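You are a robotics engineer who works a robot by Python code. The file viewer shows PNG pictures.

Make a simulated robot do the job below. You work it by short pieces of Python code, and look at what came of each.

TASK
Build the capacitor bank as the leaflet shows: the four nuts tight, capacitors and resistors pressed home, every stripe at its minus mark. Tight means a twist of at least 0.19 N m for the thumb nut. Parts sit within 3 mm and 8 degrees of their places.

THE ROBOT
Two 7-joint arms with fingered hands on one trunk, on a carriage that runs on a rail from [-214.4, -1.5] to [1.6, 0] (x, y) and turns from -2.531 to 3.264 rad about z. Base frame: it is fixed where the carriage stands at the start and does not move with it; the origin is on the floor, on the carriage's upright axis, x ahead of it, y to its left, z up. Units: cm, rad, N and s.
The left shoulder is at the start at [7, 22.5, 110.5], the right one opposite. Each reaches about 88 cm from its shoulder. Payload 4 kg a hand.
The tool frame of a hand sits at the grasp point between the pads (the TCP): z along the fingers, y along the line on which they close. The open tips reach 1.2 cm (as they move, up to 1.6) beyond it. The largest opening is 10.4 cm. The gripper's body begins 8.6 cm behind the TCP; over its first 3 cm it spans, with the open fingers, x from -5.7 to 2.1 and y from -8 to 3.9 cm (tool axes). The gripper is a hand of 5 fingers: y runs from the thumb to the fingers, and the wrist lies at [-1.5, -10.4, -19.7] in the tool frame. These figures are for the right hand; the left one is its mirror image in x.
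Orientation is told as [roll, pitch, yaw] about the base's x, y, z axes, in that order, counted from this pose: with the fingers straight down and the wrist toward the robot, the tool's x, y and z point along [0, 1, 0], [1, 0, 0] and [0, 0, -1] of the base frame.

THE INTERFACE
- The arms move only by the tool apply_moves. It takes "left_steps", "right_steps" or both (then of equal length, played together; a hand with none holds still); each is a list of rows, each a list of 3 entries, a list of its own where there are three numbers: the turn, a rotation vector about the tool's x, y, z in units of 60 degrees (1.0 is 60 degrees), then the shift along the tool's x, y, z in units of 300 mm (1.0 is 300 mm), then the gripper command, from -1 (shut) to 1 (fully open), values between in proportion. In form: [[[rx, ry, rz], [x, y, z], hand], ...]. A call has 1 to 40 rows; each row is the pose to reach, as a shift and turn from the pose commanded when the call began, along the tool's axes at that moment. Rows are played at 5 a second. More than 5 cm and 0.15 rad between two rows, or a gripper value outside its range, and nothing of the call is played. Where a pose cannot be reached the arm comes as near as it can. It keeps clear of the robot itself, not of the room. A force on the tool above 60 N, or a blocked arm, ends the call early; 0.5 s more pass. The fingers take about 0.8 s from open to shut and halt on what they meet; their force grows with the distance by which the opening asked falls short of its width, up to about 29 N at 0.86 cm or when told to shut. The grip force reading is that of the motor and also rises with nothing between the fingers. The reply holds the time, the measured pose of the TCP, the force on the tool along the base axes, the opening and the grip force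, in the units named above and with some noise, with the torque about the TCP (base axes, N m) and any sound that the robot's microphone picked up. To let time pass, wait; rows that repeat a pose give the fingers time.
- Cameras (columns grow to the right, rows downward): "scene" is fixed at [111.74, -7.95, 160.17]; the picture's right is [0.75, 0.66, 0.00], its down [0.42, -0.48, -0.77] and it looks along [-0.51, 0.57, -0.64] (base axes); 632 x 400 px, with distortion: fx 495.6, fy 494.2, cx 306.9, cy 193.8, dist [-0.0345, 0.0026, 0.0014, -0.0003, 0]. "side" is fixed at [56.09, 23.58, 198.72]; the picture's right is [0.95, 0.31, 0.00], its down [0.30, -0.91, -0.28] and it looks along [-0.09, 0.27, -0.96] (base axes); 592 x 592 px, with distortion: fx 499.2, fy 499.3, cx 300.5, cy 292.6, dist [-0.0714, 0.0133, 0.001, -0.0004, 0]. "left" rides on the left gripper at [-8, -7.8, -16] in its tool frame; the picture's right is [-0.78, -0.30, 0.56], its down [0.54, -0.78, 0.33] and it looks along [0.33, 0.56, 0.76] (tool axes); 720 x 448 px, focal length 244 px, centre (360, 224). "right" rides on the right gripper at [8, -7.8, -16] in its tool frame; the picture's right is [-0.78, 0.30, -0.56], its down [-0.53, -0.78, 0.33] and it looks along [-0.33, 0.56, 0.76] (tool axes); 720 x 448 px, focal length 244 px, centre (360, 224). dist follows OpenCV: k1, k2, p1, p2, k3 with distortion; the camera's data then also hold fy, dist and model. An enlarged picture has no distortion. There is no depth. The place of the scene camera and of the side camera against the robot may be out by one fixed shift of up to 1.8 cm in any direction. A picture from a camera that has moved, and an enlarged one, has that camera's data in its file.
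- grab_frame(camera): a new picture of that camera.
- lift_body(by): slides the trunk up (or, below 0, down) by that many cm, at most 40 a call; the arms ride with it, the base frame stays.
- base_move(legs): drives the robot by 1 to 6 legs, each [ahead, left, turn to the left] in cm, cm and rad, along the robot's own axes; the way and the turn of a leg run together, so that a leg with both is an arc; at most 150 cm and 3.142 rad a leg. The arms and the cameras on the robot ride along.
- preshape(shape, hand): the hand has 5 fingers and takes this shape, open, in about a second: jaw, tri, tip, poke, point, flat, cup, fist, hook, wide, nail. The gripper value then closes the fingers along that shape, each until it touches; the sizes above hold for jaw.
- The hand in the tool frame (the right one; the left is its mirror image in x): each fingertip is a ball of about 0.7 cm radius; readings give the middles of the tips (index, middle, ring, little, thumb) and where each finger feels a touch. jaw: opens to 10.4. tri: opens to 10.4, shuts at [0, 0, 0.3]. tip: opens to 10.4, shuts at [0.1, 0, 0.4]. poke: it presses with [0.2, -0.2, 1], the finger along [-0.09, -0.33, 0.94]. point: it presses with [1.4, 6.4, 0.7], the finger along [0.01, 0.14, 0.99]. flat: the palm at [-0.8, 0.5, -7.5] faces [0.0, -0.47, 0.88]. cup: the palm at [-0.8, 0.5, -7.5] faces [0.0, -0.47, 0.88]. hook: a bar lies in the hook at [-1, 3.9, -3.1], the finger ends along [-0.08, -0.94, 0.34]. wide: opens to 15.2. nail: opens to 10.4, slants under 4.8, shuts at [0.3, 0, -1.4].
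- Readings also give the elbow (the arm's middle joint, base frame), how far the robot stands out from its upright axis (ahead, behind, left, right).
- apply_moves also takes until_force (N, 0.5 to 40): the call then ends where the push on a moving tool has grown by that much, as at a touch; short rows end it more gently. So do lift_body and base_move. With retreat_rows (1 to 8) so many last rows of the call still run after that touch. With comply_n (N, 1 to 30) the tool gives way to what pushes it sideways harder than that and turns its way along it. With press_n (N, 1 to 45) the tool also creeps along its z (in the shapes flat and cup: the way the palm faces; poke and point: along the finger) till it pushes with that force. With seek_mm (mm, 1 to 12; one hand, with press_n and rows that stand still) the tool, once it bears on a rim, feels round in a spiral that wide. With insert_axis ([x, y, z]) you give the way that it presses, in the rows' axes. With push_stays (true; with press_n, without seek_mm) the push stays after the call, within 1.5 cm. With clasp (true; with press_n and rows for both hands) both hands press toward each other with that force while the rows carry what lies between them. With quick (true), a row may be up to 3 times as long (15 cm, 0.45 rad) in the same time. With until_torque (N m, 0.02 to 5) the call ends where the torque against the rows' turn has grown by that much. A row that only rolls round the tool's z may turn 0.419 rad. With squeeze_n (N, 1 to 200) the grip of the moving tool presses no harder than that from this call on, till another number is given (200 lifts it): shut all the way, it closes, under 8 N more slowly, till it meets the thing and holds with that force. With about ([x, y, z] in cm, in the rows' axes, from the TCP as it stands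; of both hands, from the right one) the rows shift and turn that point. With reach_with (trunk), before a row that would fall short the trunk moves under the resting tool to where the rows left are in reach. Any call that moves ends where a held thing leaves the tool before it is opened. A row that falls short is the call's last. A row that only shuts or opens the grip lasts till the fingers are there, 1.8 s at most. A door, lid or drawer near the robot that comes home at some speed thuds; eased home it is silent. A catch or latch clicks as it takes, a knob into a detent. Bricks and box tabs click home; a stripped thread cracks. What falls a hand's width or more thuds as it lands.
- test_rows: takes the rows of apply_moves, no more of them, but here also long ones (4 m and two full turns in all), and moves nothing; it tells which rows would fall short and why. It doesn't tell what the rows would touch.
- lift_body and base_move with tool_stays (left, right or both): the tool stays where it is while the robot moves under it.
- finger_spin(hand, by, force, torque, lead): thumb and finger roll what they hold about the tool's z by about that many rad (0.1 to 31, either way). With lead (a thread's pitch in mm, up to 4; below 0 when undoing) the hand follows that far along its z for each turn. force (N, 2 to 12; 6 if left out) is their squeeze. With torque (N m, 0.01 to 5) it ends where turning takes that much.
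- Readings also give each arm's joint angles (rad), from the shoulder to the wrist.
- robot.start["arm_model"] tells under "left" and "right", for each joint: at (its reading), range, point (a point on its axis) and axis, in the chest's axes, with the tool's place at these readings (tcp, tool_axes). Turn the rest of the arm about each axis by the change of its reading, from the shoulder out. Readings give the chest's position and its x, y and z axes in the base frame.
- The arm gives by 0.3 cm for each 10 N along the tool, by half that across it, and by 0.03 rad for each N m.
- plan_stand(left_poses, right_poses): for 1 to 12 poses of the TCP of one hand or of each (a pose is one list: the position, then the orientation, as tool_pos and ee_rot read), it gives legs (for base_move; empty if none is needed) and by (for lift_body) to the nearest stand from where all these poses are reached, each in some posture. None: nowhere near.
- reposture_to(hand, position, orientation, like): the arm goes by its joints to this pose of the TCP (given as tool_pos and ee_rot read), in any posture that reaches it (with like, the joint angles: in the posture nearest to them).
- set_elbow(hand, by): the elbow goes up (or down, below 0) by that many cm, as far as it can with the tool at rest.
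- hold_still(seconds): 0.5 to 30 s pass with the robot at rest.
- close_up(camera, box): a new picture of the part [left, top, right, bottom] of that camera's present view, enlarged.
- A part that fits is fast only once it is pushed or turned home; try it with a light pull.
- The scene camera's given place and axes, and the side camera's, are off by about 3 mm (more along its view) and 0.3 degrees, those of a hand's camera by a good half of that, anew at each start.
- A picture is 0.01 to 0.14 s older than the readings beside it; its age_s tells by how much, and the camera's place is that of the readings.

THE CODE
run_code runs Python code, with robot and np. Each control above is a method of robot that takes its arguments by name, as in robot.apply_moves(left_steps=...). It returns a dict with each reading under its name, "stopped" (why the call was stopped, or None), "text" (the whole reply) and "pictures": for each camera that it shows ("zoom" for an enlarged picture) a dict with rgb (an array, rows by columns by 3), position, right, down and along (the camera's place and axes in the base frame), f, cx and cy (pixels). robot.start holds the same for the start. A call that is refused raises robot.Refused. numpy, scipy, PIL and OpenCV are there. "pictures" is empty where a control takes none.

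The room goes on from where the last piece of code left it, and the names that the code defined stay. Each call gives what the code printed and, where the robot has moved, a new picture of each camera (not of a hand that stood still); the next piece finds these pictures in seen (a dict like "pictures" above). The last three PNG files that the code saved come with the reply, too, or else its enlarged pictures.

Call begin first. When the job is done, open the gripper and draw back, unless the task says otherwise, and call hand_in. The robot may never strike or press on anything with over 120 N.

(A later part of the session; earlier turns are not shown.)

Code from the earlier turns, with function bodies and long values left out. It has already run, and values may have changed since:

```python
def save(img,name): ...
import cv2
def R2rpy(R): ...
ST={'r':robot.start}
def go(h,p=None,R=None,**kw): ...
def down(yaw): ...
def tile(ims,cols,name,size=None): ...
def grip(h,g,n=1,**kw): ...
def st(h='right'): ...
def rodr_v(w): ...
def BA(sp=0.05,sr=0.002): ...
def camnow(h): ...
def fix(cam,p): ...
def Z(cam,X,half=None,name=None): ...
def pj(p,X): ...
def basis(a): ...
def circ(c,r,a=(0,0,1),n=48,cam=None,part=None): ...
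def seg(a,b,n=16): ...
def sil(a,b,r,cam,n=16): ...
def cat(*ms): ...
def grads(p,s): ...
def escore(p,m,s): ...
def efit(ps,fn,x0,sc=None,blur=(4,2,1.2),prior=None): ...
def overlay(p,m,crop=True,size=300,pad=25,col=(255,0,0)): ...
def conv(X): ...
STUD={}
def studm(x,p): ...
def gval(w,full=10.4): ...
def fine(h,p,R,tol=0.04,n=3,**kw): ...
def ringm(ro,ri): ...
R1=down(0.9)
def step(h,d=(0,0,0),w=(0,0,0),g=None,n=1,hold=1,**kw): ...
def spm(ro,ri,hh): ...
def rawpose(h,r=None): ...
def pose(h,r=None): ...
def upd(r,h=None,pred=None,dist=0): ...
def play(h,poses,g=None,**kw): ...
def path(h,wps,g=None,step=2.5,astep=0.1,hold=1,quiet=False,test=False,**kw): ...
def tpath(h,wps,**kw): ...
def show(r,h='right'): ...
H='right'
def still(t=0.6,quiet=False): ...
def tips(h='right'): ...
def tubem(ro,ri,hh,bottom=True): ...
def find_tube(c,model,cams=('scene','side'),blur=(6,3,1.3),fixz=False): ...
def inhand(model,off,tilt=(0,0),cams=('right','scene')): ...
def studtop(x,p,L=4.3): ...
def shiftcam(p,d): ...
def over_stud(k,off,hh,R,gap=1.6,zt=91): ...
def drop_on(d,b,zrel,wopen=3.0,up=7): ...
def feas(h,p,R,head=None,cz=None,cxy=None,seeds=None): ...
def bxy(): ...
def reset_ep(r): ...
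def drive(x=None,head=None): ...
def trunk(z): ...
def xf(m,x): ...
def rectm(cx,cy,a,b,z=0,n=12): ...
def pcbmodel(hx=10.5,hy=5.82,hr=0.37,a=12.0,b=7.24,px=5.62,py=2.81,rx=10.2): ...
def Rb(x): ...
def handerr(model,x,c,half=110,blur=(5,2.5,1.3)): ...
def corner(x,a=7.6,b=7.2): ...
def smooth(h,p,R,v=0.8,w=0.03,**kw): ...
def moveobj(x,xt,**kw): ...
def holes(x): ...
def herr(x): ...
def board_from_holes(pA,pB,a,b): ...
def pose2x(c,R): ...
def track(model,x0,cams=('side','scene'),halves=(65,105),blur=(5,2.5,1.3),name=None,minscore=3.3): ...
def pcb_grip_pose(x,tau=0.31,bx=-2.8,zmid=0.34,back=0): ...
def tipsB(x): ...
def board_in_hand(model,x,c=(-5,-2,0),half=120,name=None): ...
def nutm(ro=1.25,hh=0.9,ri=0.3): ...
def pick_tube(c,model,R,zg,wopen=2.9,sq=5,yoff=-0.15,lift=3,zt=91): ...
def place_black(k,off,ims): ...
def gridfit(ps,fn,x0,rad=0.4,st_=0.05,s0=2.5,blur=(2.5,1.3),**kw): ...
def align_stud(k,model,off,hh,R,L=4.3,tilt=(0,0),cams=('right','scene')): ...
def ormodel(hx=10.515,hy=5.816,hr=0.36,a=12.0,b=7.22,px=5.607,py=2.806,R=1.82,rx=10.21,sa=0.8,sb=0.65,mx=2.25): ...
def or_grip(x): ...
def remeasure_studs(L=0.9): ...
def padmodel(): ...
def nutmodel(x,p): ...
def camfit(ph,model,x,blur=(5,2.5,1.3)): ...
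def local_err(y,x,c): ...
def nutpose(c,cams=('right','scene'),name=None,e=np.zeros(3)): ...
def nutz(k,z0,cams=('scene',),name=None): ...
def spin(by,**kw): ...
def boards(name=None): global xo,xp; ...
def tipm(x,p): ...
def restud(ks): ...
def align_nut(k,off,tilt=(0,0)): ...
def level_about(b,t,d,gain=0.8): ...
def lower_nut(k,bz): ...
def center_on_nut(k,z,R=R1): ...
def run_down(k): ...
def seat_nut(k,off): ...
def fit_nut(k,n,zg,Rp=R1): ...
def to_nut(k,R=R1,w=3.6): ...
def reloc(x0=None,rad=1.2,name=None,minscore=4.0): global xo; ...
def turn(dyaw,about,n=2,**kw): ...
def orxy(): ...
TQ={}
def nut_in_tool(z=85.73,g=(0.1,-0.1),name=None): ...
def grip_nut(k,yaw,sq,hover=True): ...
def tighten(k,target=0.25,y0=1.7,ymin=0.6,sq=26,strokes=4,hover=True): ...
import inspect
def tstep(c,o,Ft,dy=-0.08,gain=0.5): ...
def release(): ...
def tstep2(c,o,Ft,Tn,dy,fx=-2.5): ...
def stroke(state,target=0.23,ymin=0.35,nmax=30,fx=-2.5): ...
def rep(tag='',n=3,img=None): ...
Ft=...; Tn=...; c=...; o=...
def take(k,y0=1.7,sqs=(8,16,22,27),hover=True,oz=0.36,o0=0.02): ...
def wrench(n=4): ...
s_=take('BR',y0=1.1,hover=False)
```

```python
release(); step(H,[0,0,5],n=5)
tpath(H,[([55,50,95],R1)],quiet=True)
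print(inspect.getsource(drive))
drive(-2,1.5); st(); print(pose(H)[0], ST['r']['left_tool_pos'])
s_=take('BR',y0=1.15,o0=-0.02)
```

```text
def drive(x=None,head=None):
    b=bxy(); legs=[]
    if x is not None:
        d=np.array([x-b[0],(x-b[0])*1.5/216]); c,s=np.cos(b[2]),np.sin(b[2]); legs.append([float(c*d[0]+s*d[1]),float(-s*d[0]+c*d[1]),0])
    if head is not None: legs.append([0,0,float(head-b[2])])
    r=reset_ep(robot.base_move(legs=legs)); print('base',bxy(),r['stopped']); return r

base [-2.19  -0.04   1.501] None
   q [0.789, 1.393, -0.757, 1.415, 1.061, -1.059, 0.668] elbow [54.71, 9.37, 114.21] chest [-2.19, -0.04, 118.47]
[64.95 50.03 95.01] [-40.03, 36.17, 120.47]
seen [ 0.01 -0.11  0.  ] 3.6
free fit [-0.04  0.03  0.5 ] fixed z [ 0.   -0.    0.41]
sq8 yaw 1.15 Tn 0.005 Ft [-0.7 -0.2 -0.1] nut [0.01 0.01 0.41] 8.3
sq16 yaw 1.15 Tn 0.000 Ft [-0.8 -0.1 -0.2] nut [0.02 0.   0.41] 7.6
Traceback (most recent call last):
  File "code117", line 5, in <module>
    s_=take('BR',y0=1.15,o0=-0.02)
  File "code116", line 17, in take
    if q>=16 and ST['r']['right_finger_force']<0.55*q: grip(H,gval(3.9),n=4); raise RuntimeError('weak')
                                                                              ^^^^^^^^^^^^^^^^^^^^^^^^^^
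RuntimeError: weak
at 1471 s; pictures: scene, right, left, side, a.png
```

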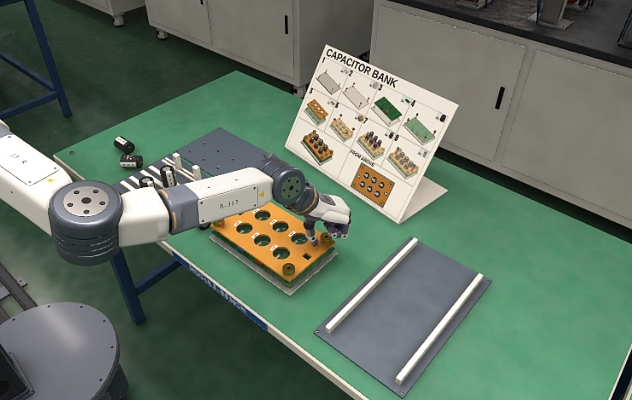

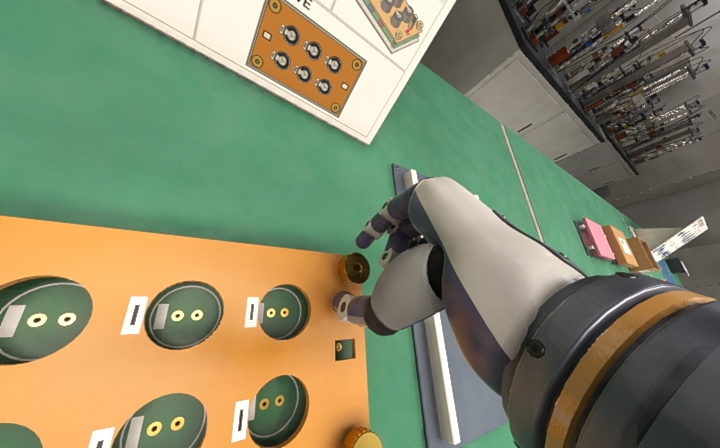

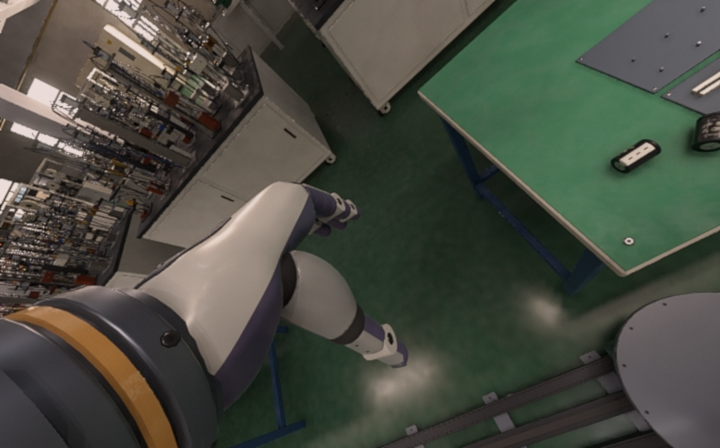

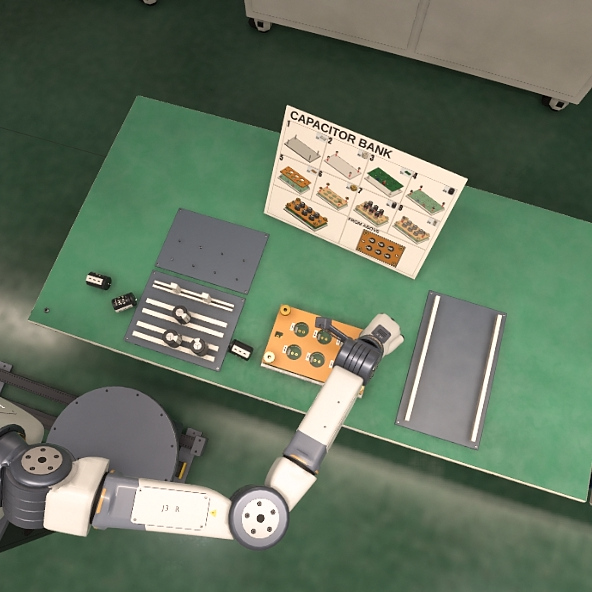

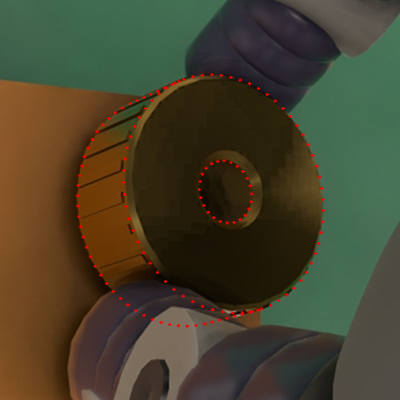

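```python
def take(k,y0=1.7,sqs=(8,16,22,27),hover=True,oz=0.28,o0=0.0):
    R=down(y0); S=np.r_[STUD[k][:2],85.77]; t=S-R@[o0,0,0]+[0,0,-0.03]; p,Rr=pose(H)
    if hover: r=tpath(H,[([p[0],p[1],max(p[2],91)],Rr),([t[0],t[1],91],R),(t+[0,0,2.2],R)],g=gval(3.9),quiet=True)
    else: r=tpath(H,[(t+[0,0,2.2],R)],g=gval(3.9),quiet=True)
    assert not r['stopped']
    x,s,ims=find_tube(S,nutmodel,('right',),blur=(8,3,1.5),fixz=True); print('seen',(x-S).round(2),round(s,1)); assert np.linalg.norm(x-S)<0.7 and s>2.4
    r=go(H,t+(x-S),R,step=0.4,quiet=True,until_force=3); assert not r['stopped']
    for i in range(4):
        wrench(2); c,o,s=nut_in_tool(); d=o-[o0,0,oz]
        if abs(d[0])>0.03 or abs(d[1])>0.06 or abs(d[2])>0.05: step(H,pose(H)[1]@d,until_force=3)
        else: break
    for q in sqs:
        grip(H,-1,n=3,squeeze_n=q); out=rep('sq%d'%q,n=2,img='a.png')
        if abs(out[3][0])>0.3: grip(H,gval(3.9),n=4); raise RuntimeError('slid')
        if abs(out[3][0]-0.02)>0.06: step(H,pose(H)[1]@[0.5*(out[3][0]-0.02),0,0]*[1,1,0]); out=rep('  c',n=2)
    if ST['r']['right_finger_force']<0.85*q or abs(out[3][0])>0.16: grip(H,gval(3.9),n=4); raise RuntimeError('weak or off')
    return out
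step(H,[0,0,2.2],n=3)
s_=take('BR',y0=1.15,hover=False,o0=-0.01)
TQ['BR']=stroke(s_,fx=-0.5,ymin=-0.3,target=0.23,nmax=40); st(); print(TQ)
```

```text
seen [0.01 0.04 0.  ] 3.6
sq8 yaw 1.16 Tn 0.040 Ft [-5.7  2.  -3.4] nut [ 0.42 -0.15  0.23] 8.0
Traceback (most recent call last):
  File "code118", line 19, in <module>
    s_=take('BR',y0=1.15,hover=False,o0=-0.01)
  File "code118", line 14, in take
    if abs(out[3][0])>0.3: grip(H,gval(3.9),n=4); raise RuntimeError('slid')
                                                  ^^^^^^^^^^^^^^^^^^^^^^^^^^
RuntimeError: slid
at 1485 s; pictures: scene, right, side, a.png
```

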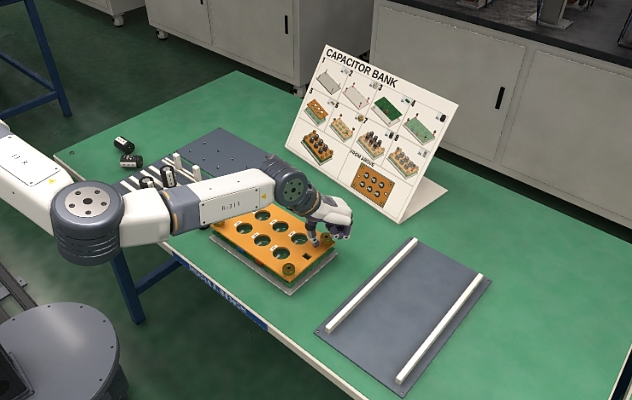

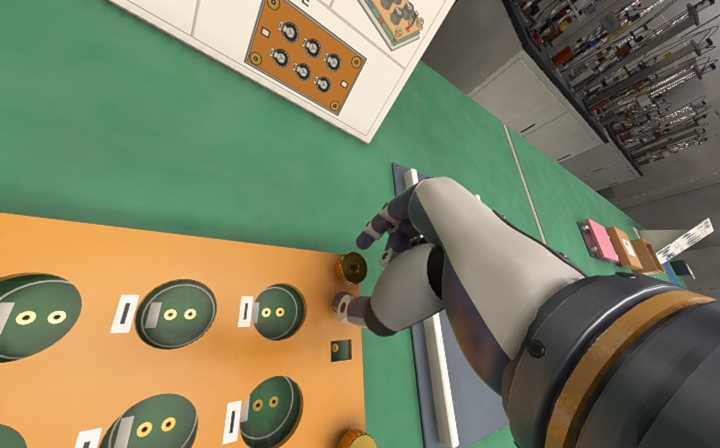

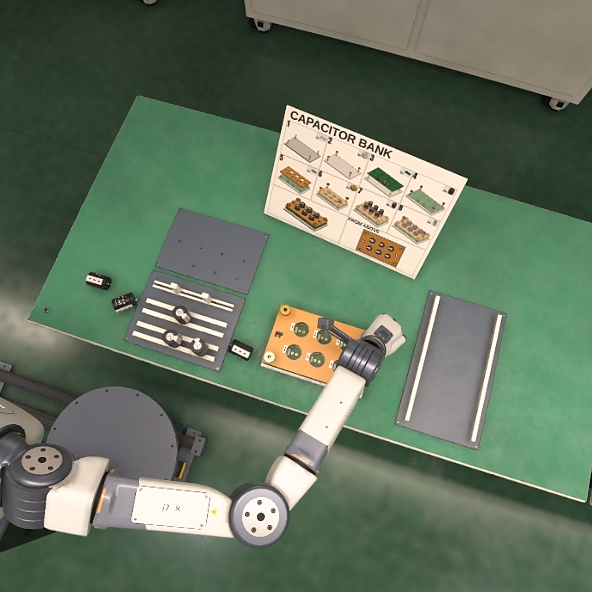

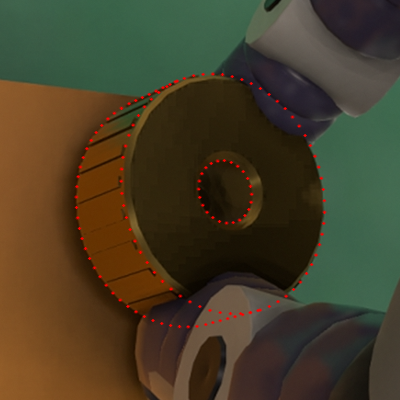

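```python
out=rep('open',n=4,img='a.png'); print(ST['r']['right_tool_pos'],tips()); 
p,R=pose(H); c=out[2]; ph=Z('right',c,70); x,s=efit([ph],nutmodel,c,blur=(2.5,1.3)); print('free fit',(R.T@(x-[0,0,0.45]-p)).round(2),s)
q=Z('scene',c,25); tile([overlay(ph,nutmodel(x,ph),size=500,pad=400),overlay(q,nutmodel(c,q),size=500,pad=400)],2,'b.png')
print([l for l in ST['r']['text'].split('\n') if 'touch' in l])
```

```text
open yaw 1.16 Tn -0.001 Ft [ 0.1 -0.2  0.2] nut [ 0.34 -0.16  0.26] 0.0
[65.84, 51.34, 85.57] [[-0.04  2.67  0.34]
 [-0.97 -0.34 -4.73]
 [-2.49 -0.66 -5.51]
 [-3.58 -0.78 -6.3 ]
 [ 0.01 -2.8   0.31]]
free fit [ 0.24 -0.07  0.45] 3.8097969836017285
[]
at 1487 s; pictures: scene, side, a.png, b.png
```

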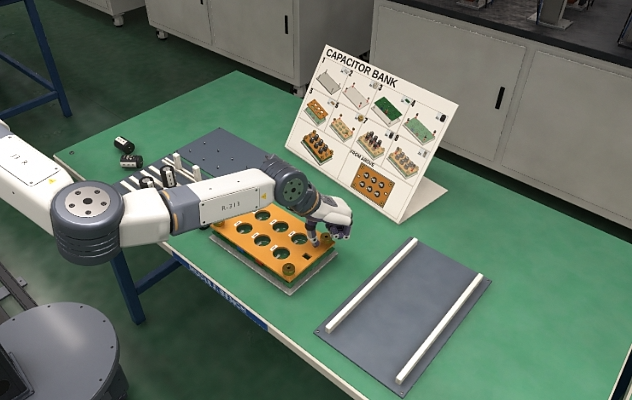

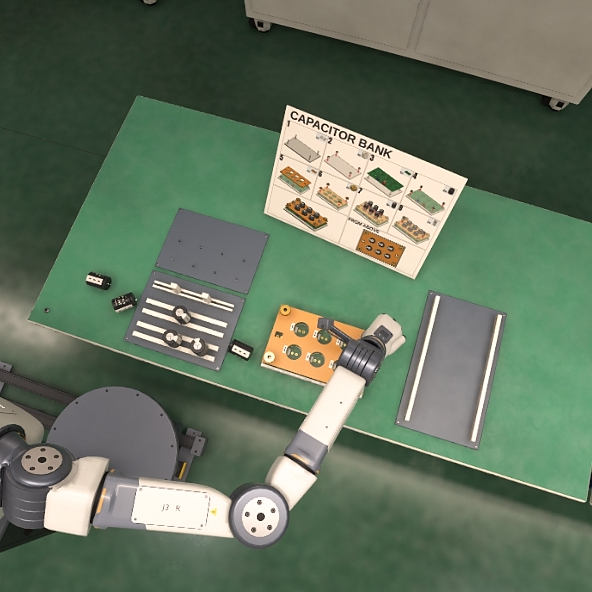

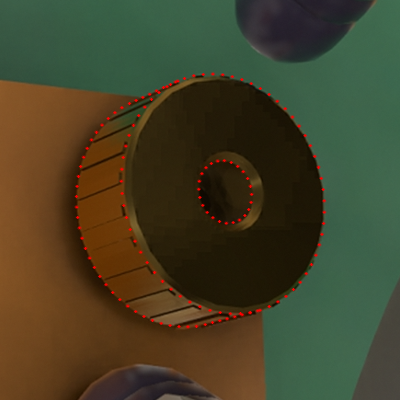

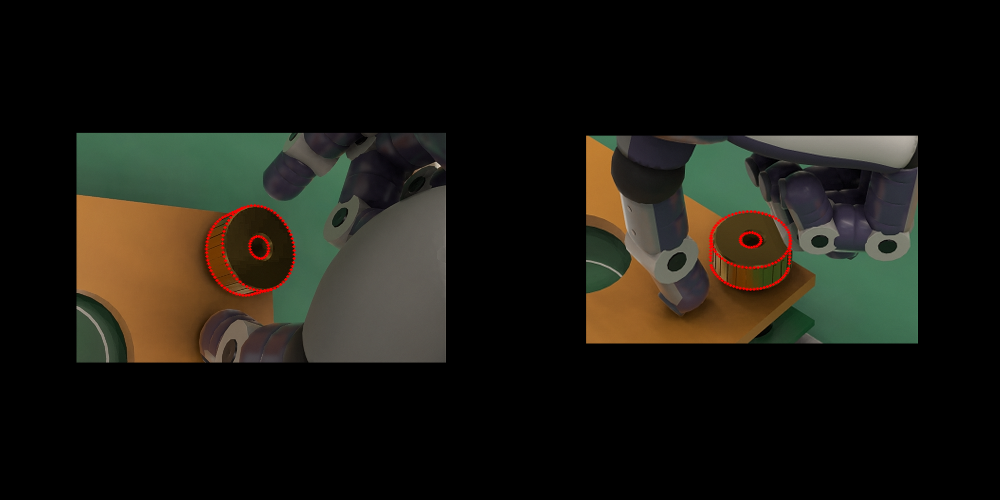

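```python
def centre(o0=0.0,oz=0.32):
    for i in range(8):
        wrench(2); c,o,s=nut_in_tool(); d=o-[o0,0,oz]; print('   al',o.round(2),round(s,1))
        if abs(d[0])<=0.035 and abs(d[1])<=0.07 and abs(d[2])<=0.06: return
        step(H,pose(H)[1]@(d*0.8),hold=2)
    raise RuntimeError('no centring')
def squeeze(sqs=(8,16,22,27)):
    for q in sqs:
        grip(H,-1,n=3,squeeze_n=q); out=rep('sq%d'%q,n=2,img='a.png')
        if abs(out[3][0])>0.3: grip(H,gval(3.9),n=4); raise RuntimeError('slid')
        if abs(out[3][0]-0.02)>0.06: step(H,pose(H)[1]@[0.5*(out[3][0]-0.02),0,0]*[1,1,0]); out=rep('  c',n=2)
    if ST['r']['right_finger_force']<0.85*q or abs(out[3][0])>0.16: grip(H,gval(3.9),n=4); raise RuntimeError('weak or off')
    return out
def take(k,y0=1.7,sqs=(8,16,22,27),hover=True,oz=0.32,o0=0.0):
    R=down(y0); S=np.r_[STUD[k][:2],85.77]; t=S-R@[o0,0,0]+[0,0,-0.03]; p,Rr=pose(H)
    if hover: r=tpath(H,[([p[0],p[1],max(p[2],91)],Rr),([t[0],t[1],91],R),(t+[0,0,2.2],R)],g=gval(3.9),quiet=True)
    else: r=tpath(H,[(t+[0,0,2.2],R)],g=gval(3.9),quiet=True)
    assert not r['stopped']
    x,s,ims=find_tube(S,nutmodel,('right',),blur=(8,3,1.5),fixz=True); print('seen',(x-S).round(2),round(s,1)); assert np.linalg.norm(x-S)<0.7 and s>2.4
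    r=go(H,t+(x-S),R,step=0.4,quiet=True,until_force=3); assert not r['stopped']
    centre(o0,oz); return squeeze(sqs)
centre(-0.01); s_=squeeze()
TQ['BR']=stroke(s_,fx=-0.5,ymin=-0.3,target=0.23,nmax=40); st(); print(TQ)
```

```text
al [ 0.34 -0.16  0.26] 3.7
   al [-0.25  0.08  0.27] 3.9
   al [-0.1   0.02  0.23] 3.9
   al [ 0.08 -0.04  0.28] 3.8
   al [-0.04  0.01  0.28] 3.8
sq8 yaw 1.15 Tn 0.024 Ft [ 0.2  2.  -0. ] nut [-0.07 -0.06  0.26] 8.3
  c yaw 1.15 Tn 0.026 Ft [ 1.5  1.5 -0.1] nut [-0.03 -0.07  0.25] 8.2
sq16 yaw 1.15 Tn 0.026 Ft [1.9 2.1 0.1] nut [-0.03 -0.07  0.24] 16.3
sq22 yaw 1.15 Tn 0.041 Ft [1.6 1.2 0. ] nut [-0.   -0.06  0.23] 22.2
sq27 yaw 1.15 Tn 0.046 Ft [1.1 0.5 0.2] nut [ 0.02 -0.03  0.22] 27.0
[0.04] yaw 1.08 Tn 0.071 Ft [ 1.1  0.6 -0.2] nut [ 0.06 -0.05  0.2 ] 26.9
[0.10] yaw 1.02 Tn 0.083 Ft [0.1 0.1 0.1] nut [ 0.04 -0.05  0.2 ] 26.8
[0.11] yaw 0.96 Tn 0.086 Ft [-0.7  0.1 -0.2] nut [ 0.07 -0.06  0.2 ] 26.9
[0.12] yaw 0.91 Tn 0.073 Ft [-0.5  0.1 -0.2] nut [-0.03 -0.03  0.29] 26.9
[0.07] yaw 0.85 Tn 0.110 Ft [ 0.  -0.4 -0.1] nut [-0.08  0.    0.33] 27.2
[0.05] yaw 0.79 Tn 0.063 Ft [ 0.1  1.  -0.7] nut [-0.08 -0.02  0.37] 27.1
[0.10] yaw 0.73 Tn 0.131 Ft [ 2.   1.1 -0.5] nut [-0.05 -0.09  0.32] 26.7
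[0.12] yaw 0.68 Tn 0.123 Ft [-0.5  2.4 -0.4] nut [ 0.   -0.1   0.28] 27.0
[0.13] yaw 0.63 Tn 0.136 Ft [-0.2 -0.1  0. ] nut [ 0.02 -0.13  0.27] 26.4
[0.10] yaw 0.58 Tn 0.130 Ft [ 0.   0.2 -0.1] nut [ 0.   -0.13  0.25] 27.6
[0.18] yaw 0.53 Tn 0.152 Ft [-0.7  0.2 -0.1] nut [ 0.   -0.14  0.25] 26.7
[0.13] yaw 0.48 Tn 0.146 Ft [-0.8  0.2  0. ] nut [-0.01 -0.13  0.24] 27.2
[0.15] yaw 0.43 Tn 0.150 Ft [-0.2 -0.1 -0.1] nut [-0.   -0.15  0.24] 26.7
[0.14] yaw 0.38 Tn 0.147 Ft [-0.1  0.5 -0.2] nut [ 0.01 -0.14  0.24] 26.6
[0.15] yaw 0.33 Tn 0.169 Ft [-0.6  0.3 -0.3] nut [-0.   -0.14  0.24] 27.6
[0.19] yaw 0.28 Tn 0.162 Ft [-0.6  0.   0.1] nut [ 0.01 -0.14  0.24] 26.9
[0.17] yaw 0.23 Tn 0.172 Ft [-0.9 -0.4  0. ] nut [ 0.03 -0.13  0.28] 27.4
[0.17] yaw 0.18 Tn 0.203 Ft [-0.2  0.1 -0. ] nut [-0.02 -0.11  0.31] 26.3
[0.20] yaw 0.13 Tn 0.180 Ft [-0.1 -0.3  0.2] nut [-0.03 -0.11  0.32] 27.2
[0.21] yaw 0.08 Tn 0.196 Ft [-0.3  0.2  0.1] nut [-0.05 -0.09  0.33] 26.7
[0.18] yaw 0.03 Tn 0.227 Ft [-0.  -0.3 -0. ] nut [-0.04 -0.08  0.33] 26.9
[0.20] yaw -0.02 Tn 0.202 Ft [-0.8  0.8 -0.2] nut [-0.05 -0.08  0.33] 27.2
[0.25] yaw -0.07 Tn 0.196 Ft [-0.3  0.  -0.1] nut [-0.03 -0.08  0.34] 26.6
[0.24] yaw -0.12 Tn 0.213 Ft [-0.1 -0.   0. ] nut [-0.03 -0.09  0.34] 26.8
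[0.24] yaw -0.17 Tn 0.216 Ft [-0.3 -0.1 -0.1] nut [-0.03 -0.09  0.34] 26.8
[0.25] yaw -0.22 Tn 0.247 Ft [-0.1  0.1 -0. ] nut [-0.03 -0.09  0.33] 27.0
HOLD yaw -0.23 Tn 0.185 Ft [1.  1.7 0.3] nut [0.18 0.32 0.14] 27.3
t=1572.3 right p=[66.43 51.16 85.55] rpy=[ 0.001 -0.011 -0.237] F=[7.0, 1.3, -1.6] T=[-0.03, -0.03, -0.01] w=0.1 gf=26.6
   STOPPED: stopped in row 1 (right hand): the held thing left the tool; the commanded pose is now the measured one
   right_touch: [[0.44, 0.18, -0.24], -, -, -, -]
Traceback (most recent call last):
  File "code120", line 23, in <module>
    TQ['BR']=stroke(s_,fx=-0.5,ymin=-0.3,target=0.23,nmax=40); st(); print(TQ)
             ~~~~~~^^^^^^^^^^^^^^^^^^^^^^^^^^^^^^^^^^^^^^^^^^
  File "code110", line 14, in stroke
    tstep2(c,o,Ft,Tn,-0.07 if Tn<0.08 else -0.05,fx); Tn,Ft,c,o,t=rep(img='a.png'); Ts.append(Tn); ST['state']=(Tn,Ft,c,o,t)
    ~~~~~~^^^^^^^^^^^^^^^^^^^^^^^^^^^^^^^^^^^^^^^^^^
  File "code110", line 7, in tstep2
    if r['stopped']: show(r); raise RuntimeError('stop')
                              ^^^^^^^^^^^^^^^^^^^^^^^^^^
RuntimeError: stop
at 1572 s; pictures: scene, right, side, a.png
```

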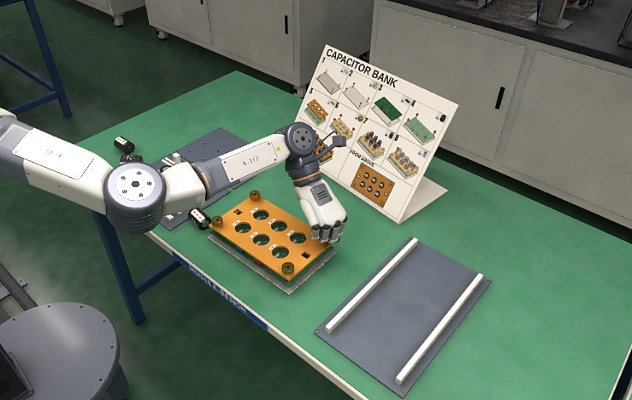

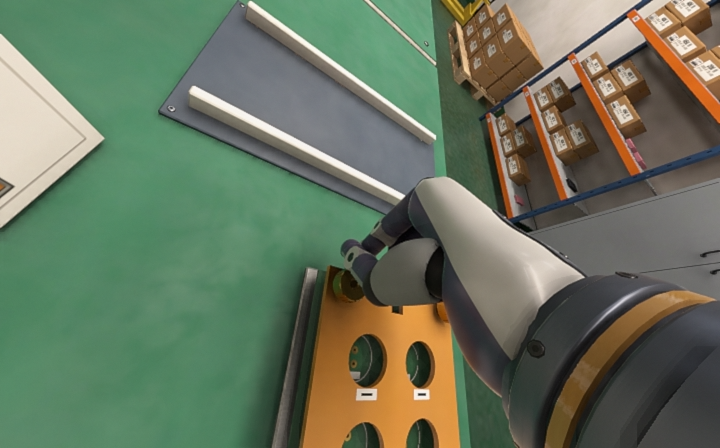

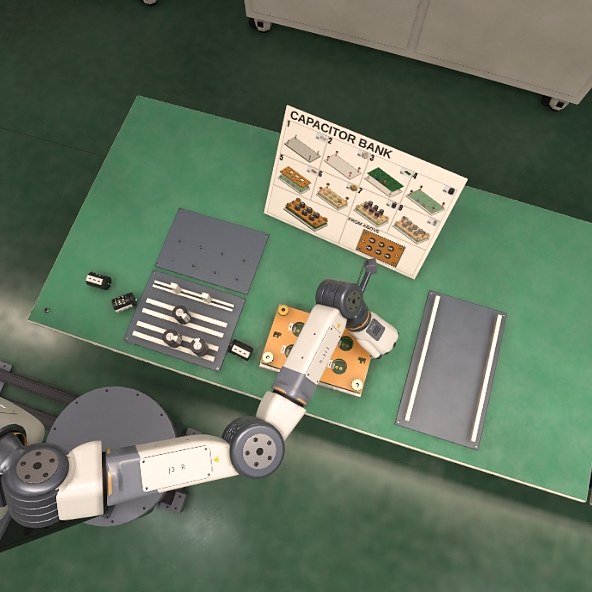

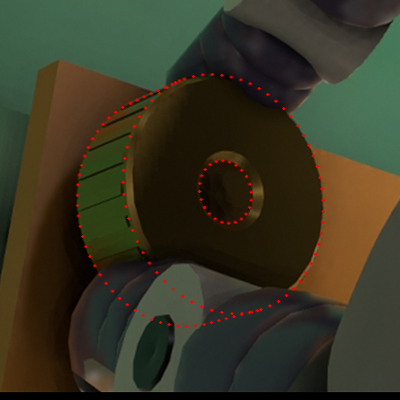

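```python
TQ['BR']=0.235
step(H,[0.5,0.1,0.2],n=2); step(H,[0,0,7],n=7); grip(H,gval(3.9),n=4)
tpath(H,[([55,52,97],down(0.5)),([33,60,97],R1)],quiet=True)
reloc(name='a.png'); print(STUD)
print([round(nutz(k,85.73,('scene','side')),2) for k in STUD])
```

```text
holder [54.607 45.541  0.016] 5.48
{'FL': array([44.236, 39.524, 85.164, 80.653]), 'BL': array([44.004, 51.166, 85.109, 80.593]), 'BR': array([65.039, 51.53 , 85.113, 80.602]), 'FR': array([65.244, 39.901, 85.118, 80.639])}
FL nut top [44.276 39.55  85.798] 3.85
BL nut top [43.952 51.179 85.696] 4.1
BR nut top [64.996 51.555 85.678] 4.24
FR nut top [65.193 39.951 85.666] 4.39
[np.float64(85.8), np.float64(85.7), np.float64(85.68), np.float64(85.67)]
at 1581 s; pictures: scene, right, side, a.png
```

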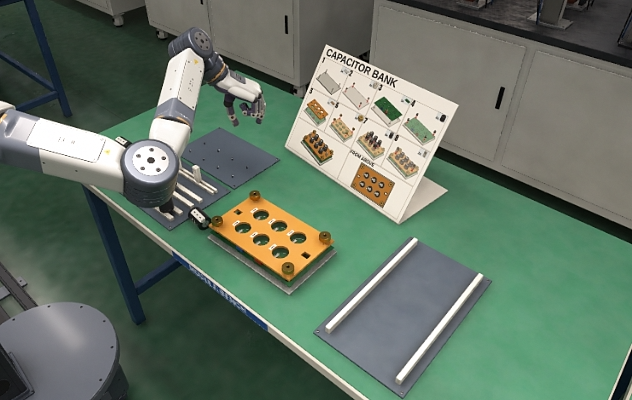

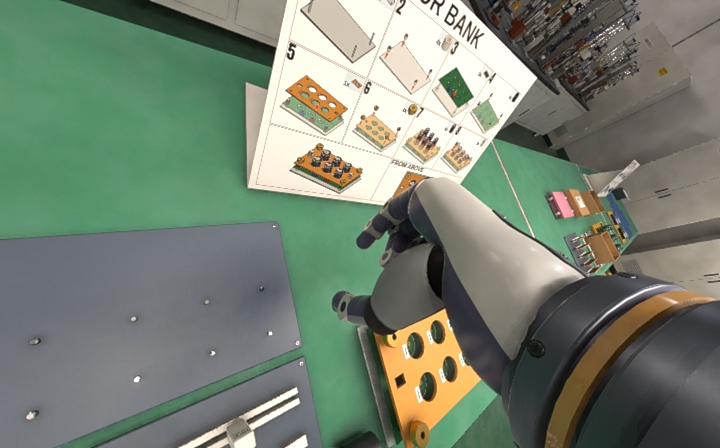

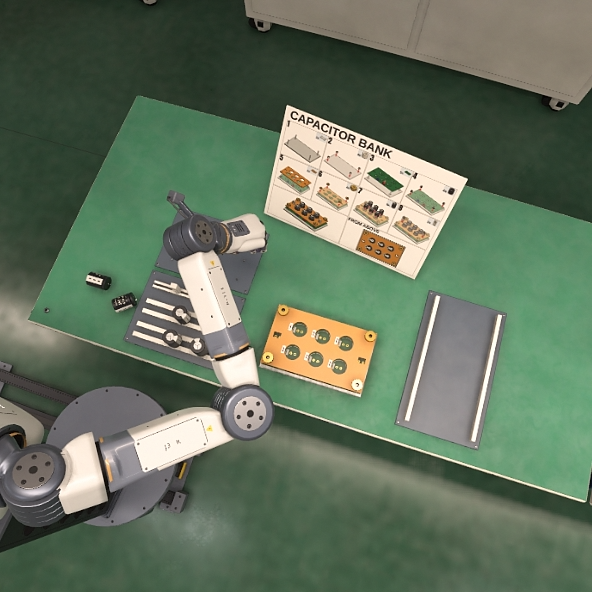

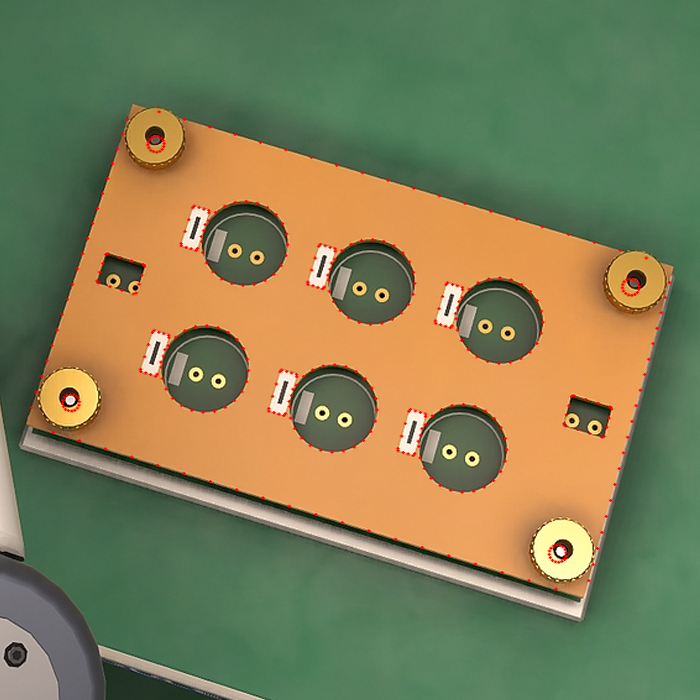

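```python
def stroke(state,target=0.22,ymin=0.1,nmax=30,fx=-0.5):
    Tn,Ft,c,o,t=state; Ts=[]; res=None
    while R2rpy(pose(H)[1])[2]>ymin and nmax>0:
        nmax-=1
        tstep2(c,o,Ft,Tn,-0.06 if Tn<0.12 else -0.04,fx); Tn,Ft,c,o,t=rep(img='a.png'); Ts.append(Tn)
        if abs(o[0])>0.22 or np.linalg.norm(Ft)>6: print('off centre'); break
        if len(Ts)>=3 and np.mean(Ts[-3:])>=target or (len(Ts)>=2 and np.mean(Ts[-2:])>=target+0.012): res=np.mean(Ts[-2:]); break
    grip(H,gval(3.9),n=4); return res
s_=take('BL',y0=1.2,sqs=(8,16,22,28),o0=-0.01)
TQ['BL']=stroke(s_); print(TQ); step(H,[0,0,5],n=5)
```

```text
seen [-0.01 -0.12  0.  ] 3.3
   al [-0.05 -0.02  0.52] 3.8
   al [-0.11  0.06  0.47] 3.8
   al [0.02 0.08 0.32] 3.8
   al [ 0.01 -0.1   0.24] 3.8
   al [ 0.   -0.05  0.17] 3.6
   al [ 0.04 -0.08  0.2 ] 3.4
   al [ 0.07 -0.1   0.25] 3.3
   al [-0.1  0.1  0.6] 3.7
Traceback (most recent call last):
  File "code122", line 9, in <module>
    s_=take('BL',y0=1.2,sqs=(8,16,22,28),o0=-0.01)
  File "code120", line 21, in take
    centre(o0,oz); return squeeze(sqs)
    ~~~~~~^^^^^^^
  File "code120", line 6, in centre
    raise RuntimeError('no centring')
RuntimeError: no centring
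at 1599 s; pictures: scene, right, side, 2121_zoom.png, 2125_zoom.png, 2129_zoom.png
```

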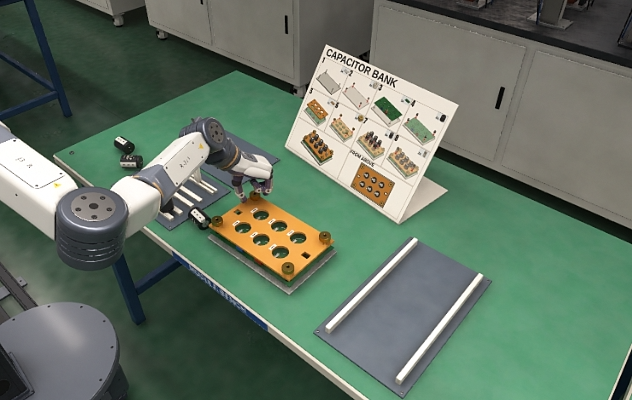

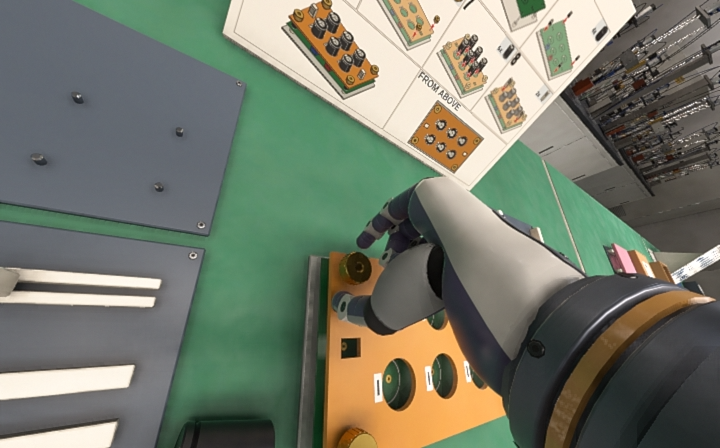

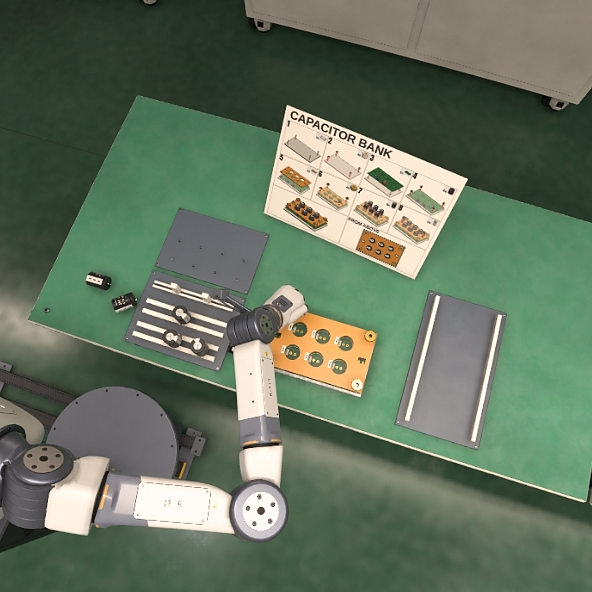

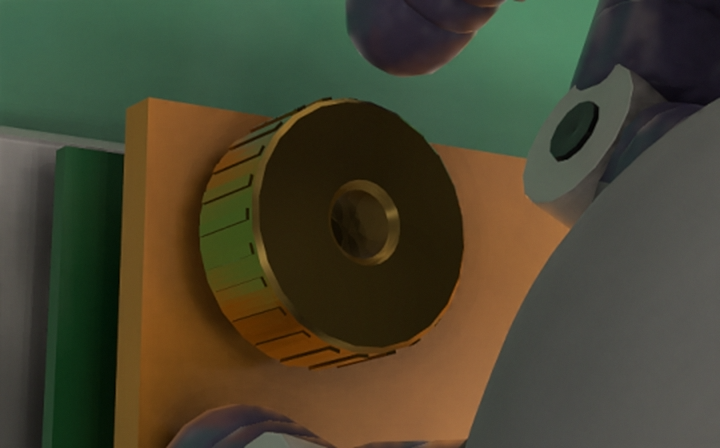

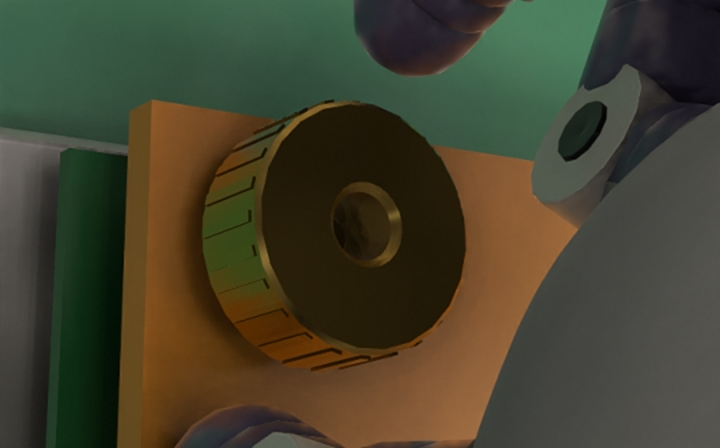

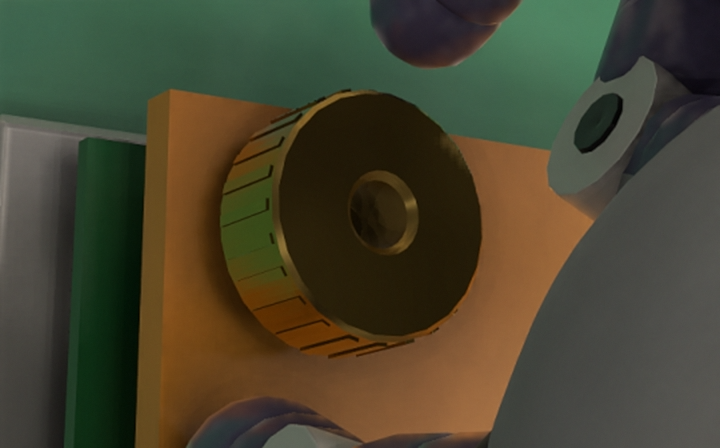

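```python
def centre(o0=0.0,oz=0.30):
    for i in range(10):
        wrench(2); c,o,s=nut_in_tool(); d=o-[o0,0,oz]; print('   al',o.round(2),round(s,1))
        ok=np.abs(d)<=[0.04,0.11,0.12]
        if ok.all(): return
        step(H,pose(H)[1]@(d*np.where(ok,0.25,0.7)),hold=2)
    raise RuntimeError('no centring')
centre(-0.01); s_=squeeze((8,16,22,28))
TQ['BL']=stroke(s_); print(TQ); step(H,[0,0,5],n=5)
```

```text
al [-0.07  0.07  0.34] 3.7
   al [-0.05  0.04  0.32] 3.8
sq8 yaw 1.20 Tn -0.015 Ft [-0.4 -0.   0.1] nut [0.   0.03 0.31] 7.3
sq16 yaw 1.20 Tn -0.015 Ft [-0.6  0.  -0.1] nut [0.   0.02 0.3 ] 15.6
sq22 yaw 1.20 Tn -0.020 Ft [-0.8 -0.5  0.1] nut [0.   0.04 0.29] 22.3
sq28 yaw 1.20 Tn -0.025 Ft [-1.  -0.8  0.2] nut [0.02 0.04 0.28] 27.3
[-0.01] yaw 1.14 Tn 0.023 Ft [ 0.2 -0.6  0.2] nut [0.04 0.04 0.27] 27.7
[0.04] yaw 1.08 Tn 0.080 Ft [-0.3 -0.   0.1] nut [0.04 0.03 0.27] 27.7
[0.11] yaw 1.02 Tn 0.147 Ft [-0.2 -0.6 -0.2] nut [0.03 0.02 0.27] 28.2
[0.15] yaw 0.99 Tn 0.143 Ft [-0.6 -0.4 -0.1] nut [0.1  0.03 0.27] 28.1
[0.14] yaw 0.95 Tn 0.135 Ft [-2.5  1.3  0.1] nut [0.01 0.04 0.28] 28.0
[0.19] yaw 0.90 Tn 0.154 Ft [-0.8 -0.4  0.1] nut [0.01 0.03 0.28] 28.3
[0.16] yaw 0.87 Tn 0.147 Ft [-0.3 -0.8  0.1] nut [0.02 0.03 0.28] 27.8
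[0.21] yaw 0.83 Tn 0.170 Ft [ 0.5 -0.6  0.1] nut [-0.02  0.03  0.29] 28.3
[0.16] yaw 0.79 Tn 0.164 Ft [ 1.7 -0.1 -0. ] nut [0.02 0.17 0.29] 28.0
[0.18] yaw 0.75 Tn 0.174 Ft [-1.7 -1.1  0.6] nut [-0.05  0.02  0.29] 28.5
[0.20] yaw 0.71 Tn 0.160 Ft [-0.2 -0.5  0.5] nut [-0.04  0.02  0.3 ] 28.3
[0.18] yaw 0.67 Tn 0.182 Ft [ 0.   2.3 -0.1] nut [-0.04  0.06  0.29] 27.9
[0.21] yaw 0.63 Tn 0.176 Ft [-0.3  2.7 -0.2] nut [-0.02  0.04  0.23] 27.8
[0.18] yaw 0.59 Tn 0.210 Ft [0.2 0.3 0.2] nut [ 0.   -0.01  0.2 ] 28.0
[0.22] yaw 0.54 Tn 0.197 Ft [-0.4  0.3  0.2] nut [-0.01 -0.02  0.18] 28.0
[0.23] yaw 0.51 Tn 0.224 Ft [0.1 2.  0.4] nut [ 0.05 -0.01  0.17] 28.1
[0.24] yaw 0.47 Tn 0.230 Ft [-0.6 -0.5  0.4] nut [ 0.04 -0.03  0.21] 27.8
[0.21] yaw 0.43 Tn 0.210 Ft [0.3 1.9 0.3] nut [0.01 0.   0.22] 28.0
{'BL': np.float64(0.2198911636263039), 'FL': 0.21, 'FR': 0.24, 'BR': 0.235}
at 1658 s; pictures: scene, right, side, a.png
```

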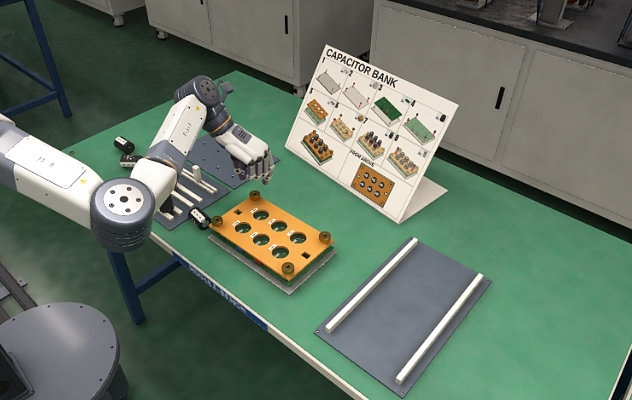

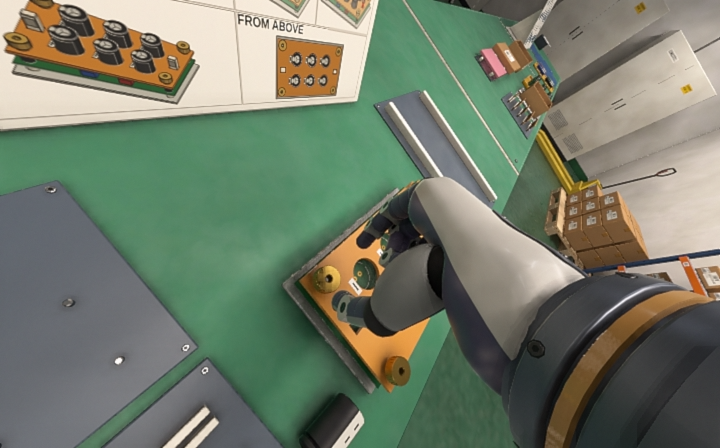

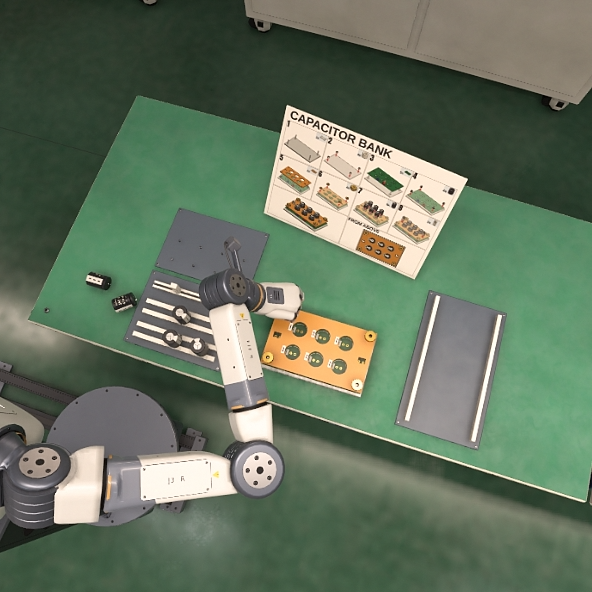

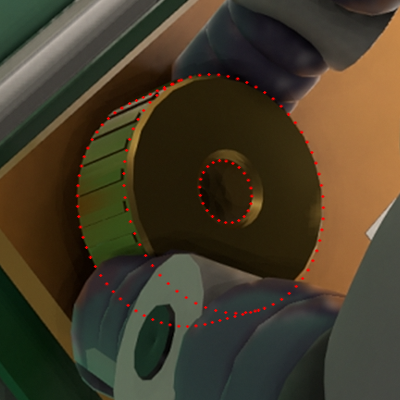

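```python
KN=[]
def nut_in_tool(z=85.73,g=(0.05,-0.03),name=None):
    p,R=pose(H); c=p+R@[g[0],g[1],0]; c[2]=z; ph=Z('right',c,45)
    x,s=gridfit([ph],lambda y,q:nutmodel([y[0],y[1],z],q),c[:2],rad=0.45,st_=0.075,s0=4,blur=(3,1.5))
    c=np.r_[x,z]
    if name: save(overlay(ph,nutmodel(c,ph),size=400,pad=80),name)
    # knurl strip in tool angle
    yaw=R2rpy(R)[2]; a=np.linspace(1.2,2.9,341); g_=ph['rgb'].astype(np.float32).mean(2); rows=[]
    for dz in np.linspace(0.3,0.8,8):
        P=c+np.c_[1.262*np.cos(a+yaw),1.262*np.sin(a+yaw),-dz*np.ones_like(a)]; uv=pj(ph,P).astype(np.float32)
        rows.append(cv2.remap(g_,uv[None,:,0],uv[None,:,1],cv2.INTER_LINEAR)[0])
    ST['strip']=(yaw,np.mean(rows,0))
    return c,R.T@(c-[0,0,0.45]-p),s
def rep(tag='',n=3,img=None):
    F,T=wrench(n); c,o,s=nut_in_tool(name=img); p,R=pose(H); Tn=T[2]-np.cross((c-p)/100,F)[2]; t=tips()
    print(tag,'yaw %.2f Tn %.3f'%(R2rpy(R)[2],Tn),'Ft',(R.T@F).round(1),'nut',o.round(2),ST['r']['right_finger_force']); KN.append((*ST['strip'],Tn))
    return Tn,R.T@F,c,o,t
from scipy.ndimage import gaussian_filter1d
def knurl(name='b.png'):
    y0=KN[0][0]; W=341+int((y0-min(k[0] for k in KN))/0.005)+4; im=np.full((len(KN)*16,W),128,np.float32)
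    for i,(y,s,T) in enumerate(KN):
        d=(s-gaussian_filter1d(s,8))/(gaussian_filter1d(s,8)+5); off=W-343-int(round((y0-y)/0.005)); im[i*16:i*16+15,off:off+341]=128+300*d
    im=cv2.resize(np.clip(im,0,255).astype(np.uint8),None,fx=2,fy=1.5); im=np.dstack([im]*3).copy()
    for i,k in enumerate(KN): cv2.putText(im,'%.2f'%k[2],(2,int(i*24+18)),0,0.5,(255,255,0),1)
    save(im,name)
s_=take('FL',y0=1.2,sqs=(8,16,22,28),o0=-0.01)
TQ['FL']=stroke(s_); print(TQ); rep('open'); knurl(); step(H,[0,0,5],n=5)
```

```text
seen [ 0.04 -0.03  0.  ] 3.1
   al [-0.05  0.01  0.42] 3.6
sq8 yaw 1.20 Tn -0.005 Ft [0.3 0.6 0. ] nut [-0.05 -0.01  0.42] 8.2
  c yaw 1.20 Tn 0.020 Ft [ 1.5  1.1 -0.2] nut [-0.01  0.    0.42] 8.5
sq16 yaw 1.20 Tn -0.004 Ft [-0.7  0.7 -0.3] nut [0.07 0.02 0.42] 15.4
sq22 yaw 1.20 Tn 0.105 Ft [ 1.3  0.5 -0.2] nut [-0.02 -0.01  0.42] 22.1
sq28 yaw 1.20 Tn 0.119 Ft [2.4 1.1 0.2] nut [-0.04  0.01  0.42] 28.4
[0.11] yaw 1.15 Tn 0.081 Ft [ 4.6 -0.3 -0.1] nut [-0.22 -0.01  0.43] 27.8
off centre
{'BL': np.float64(0.2198911636263039), 'FL': None, 'FR': 0.24, 'BR': 0.235}
open yaw 1.15 Tn -0.020 Ft [ 0.2 -0.1 -0.1] nut [-0.17 -0.02  0.43] 0.2
at 1681 s; pictures: scene, right, side, a.png, b.png
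```

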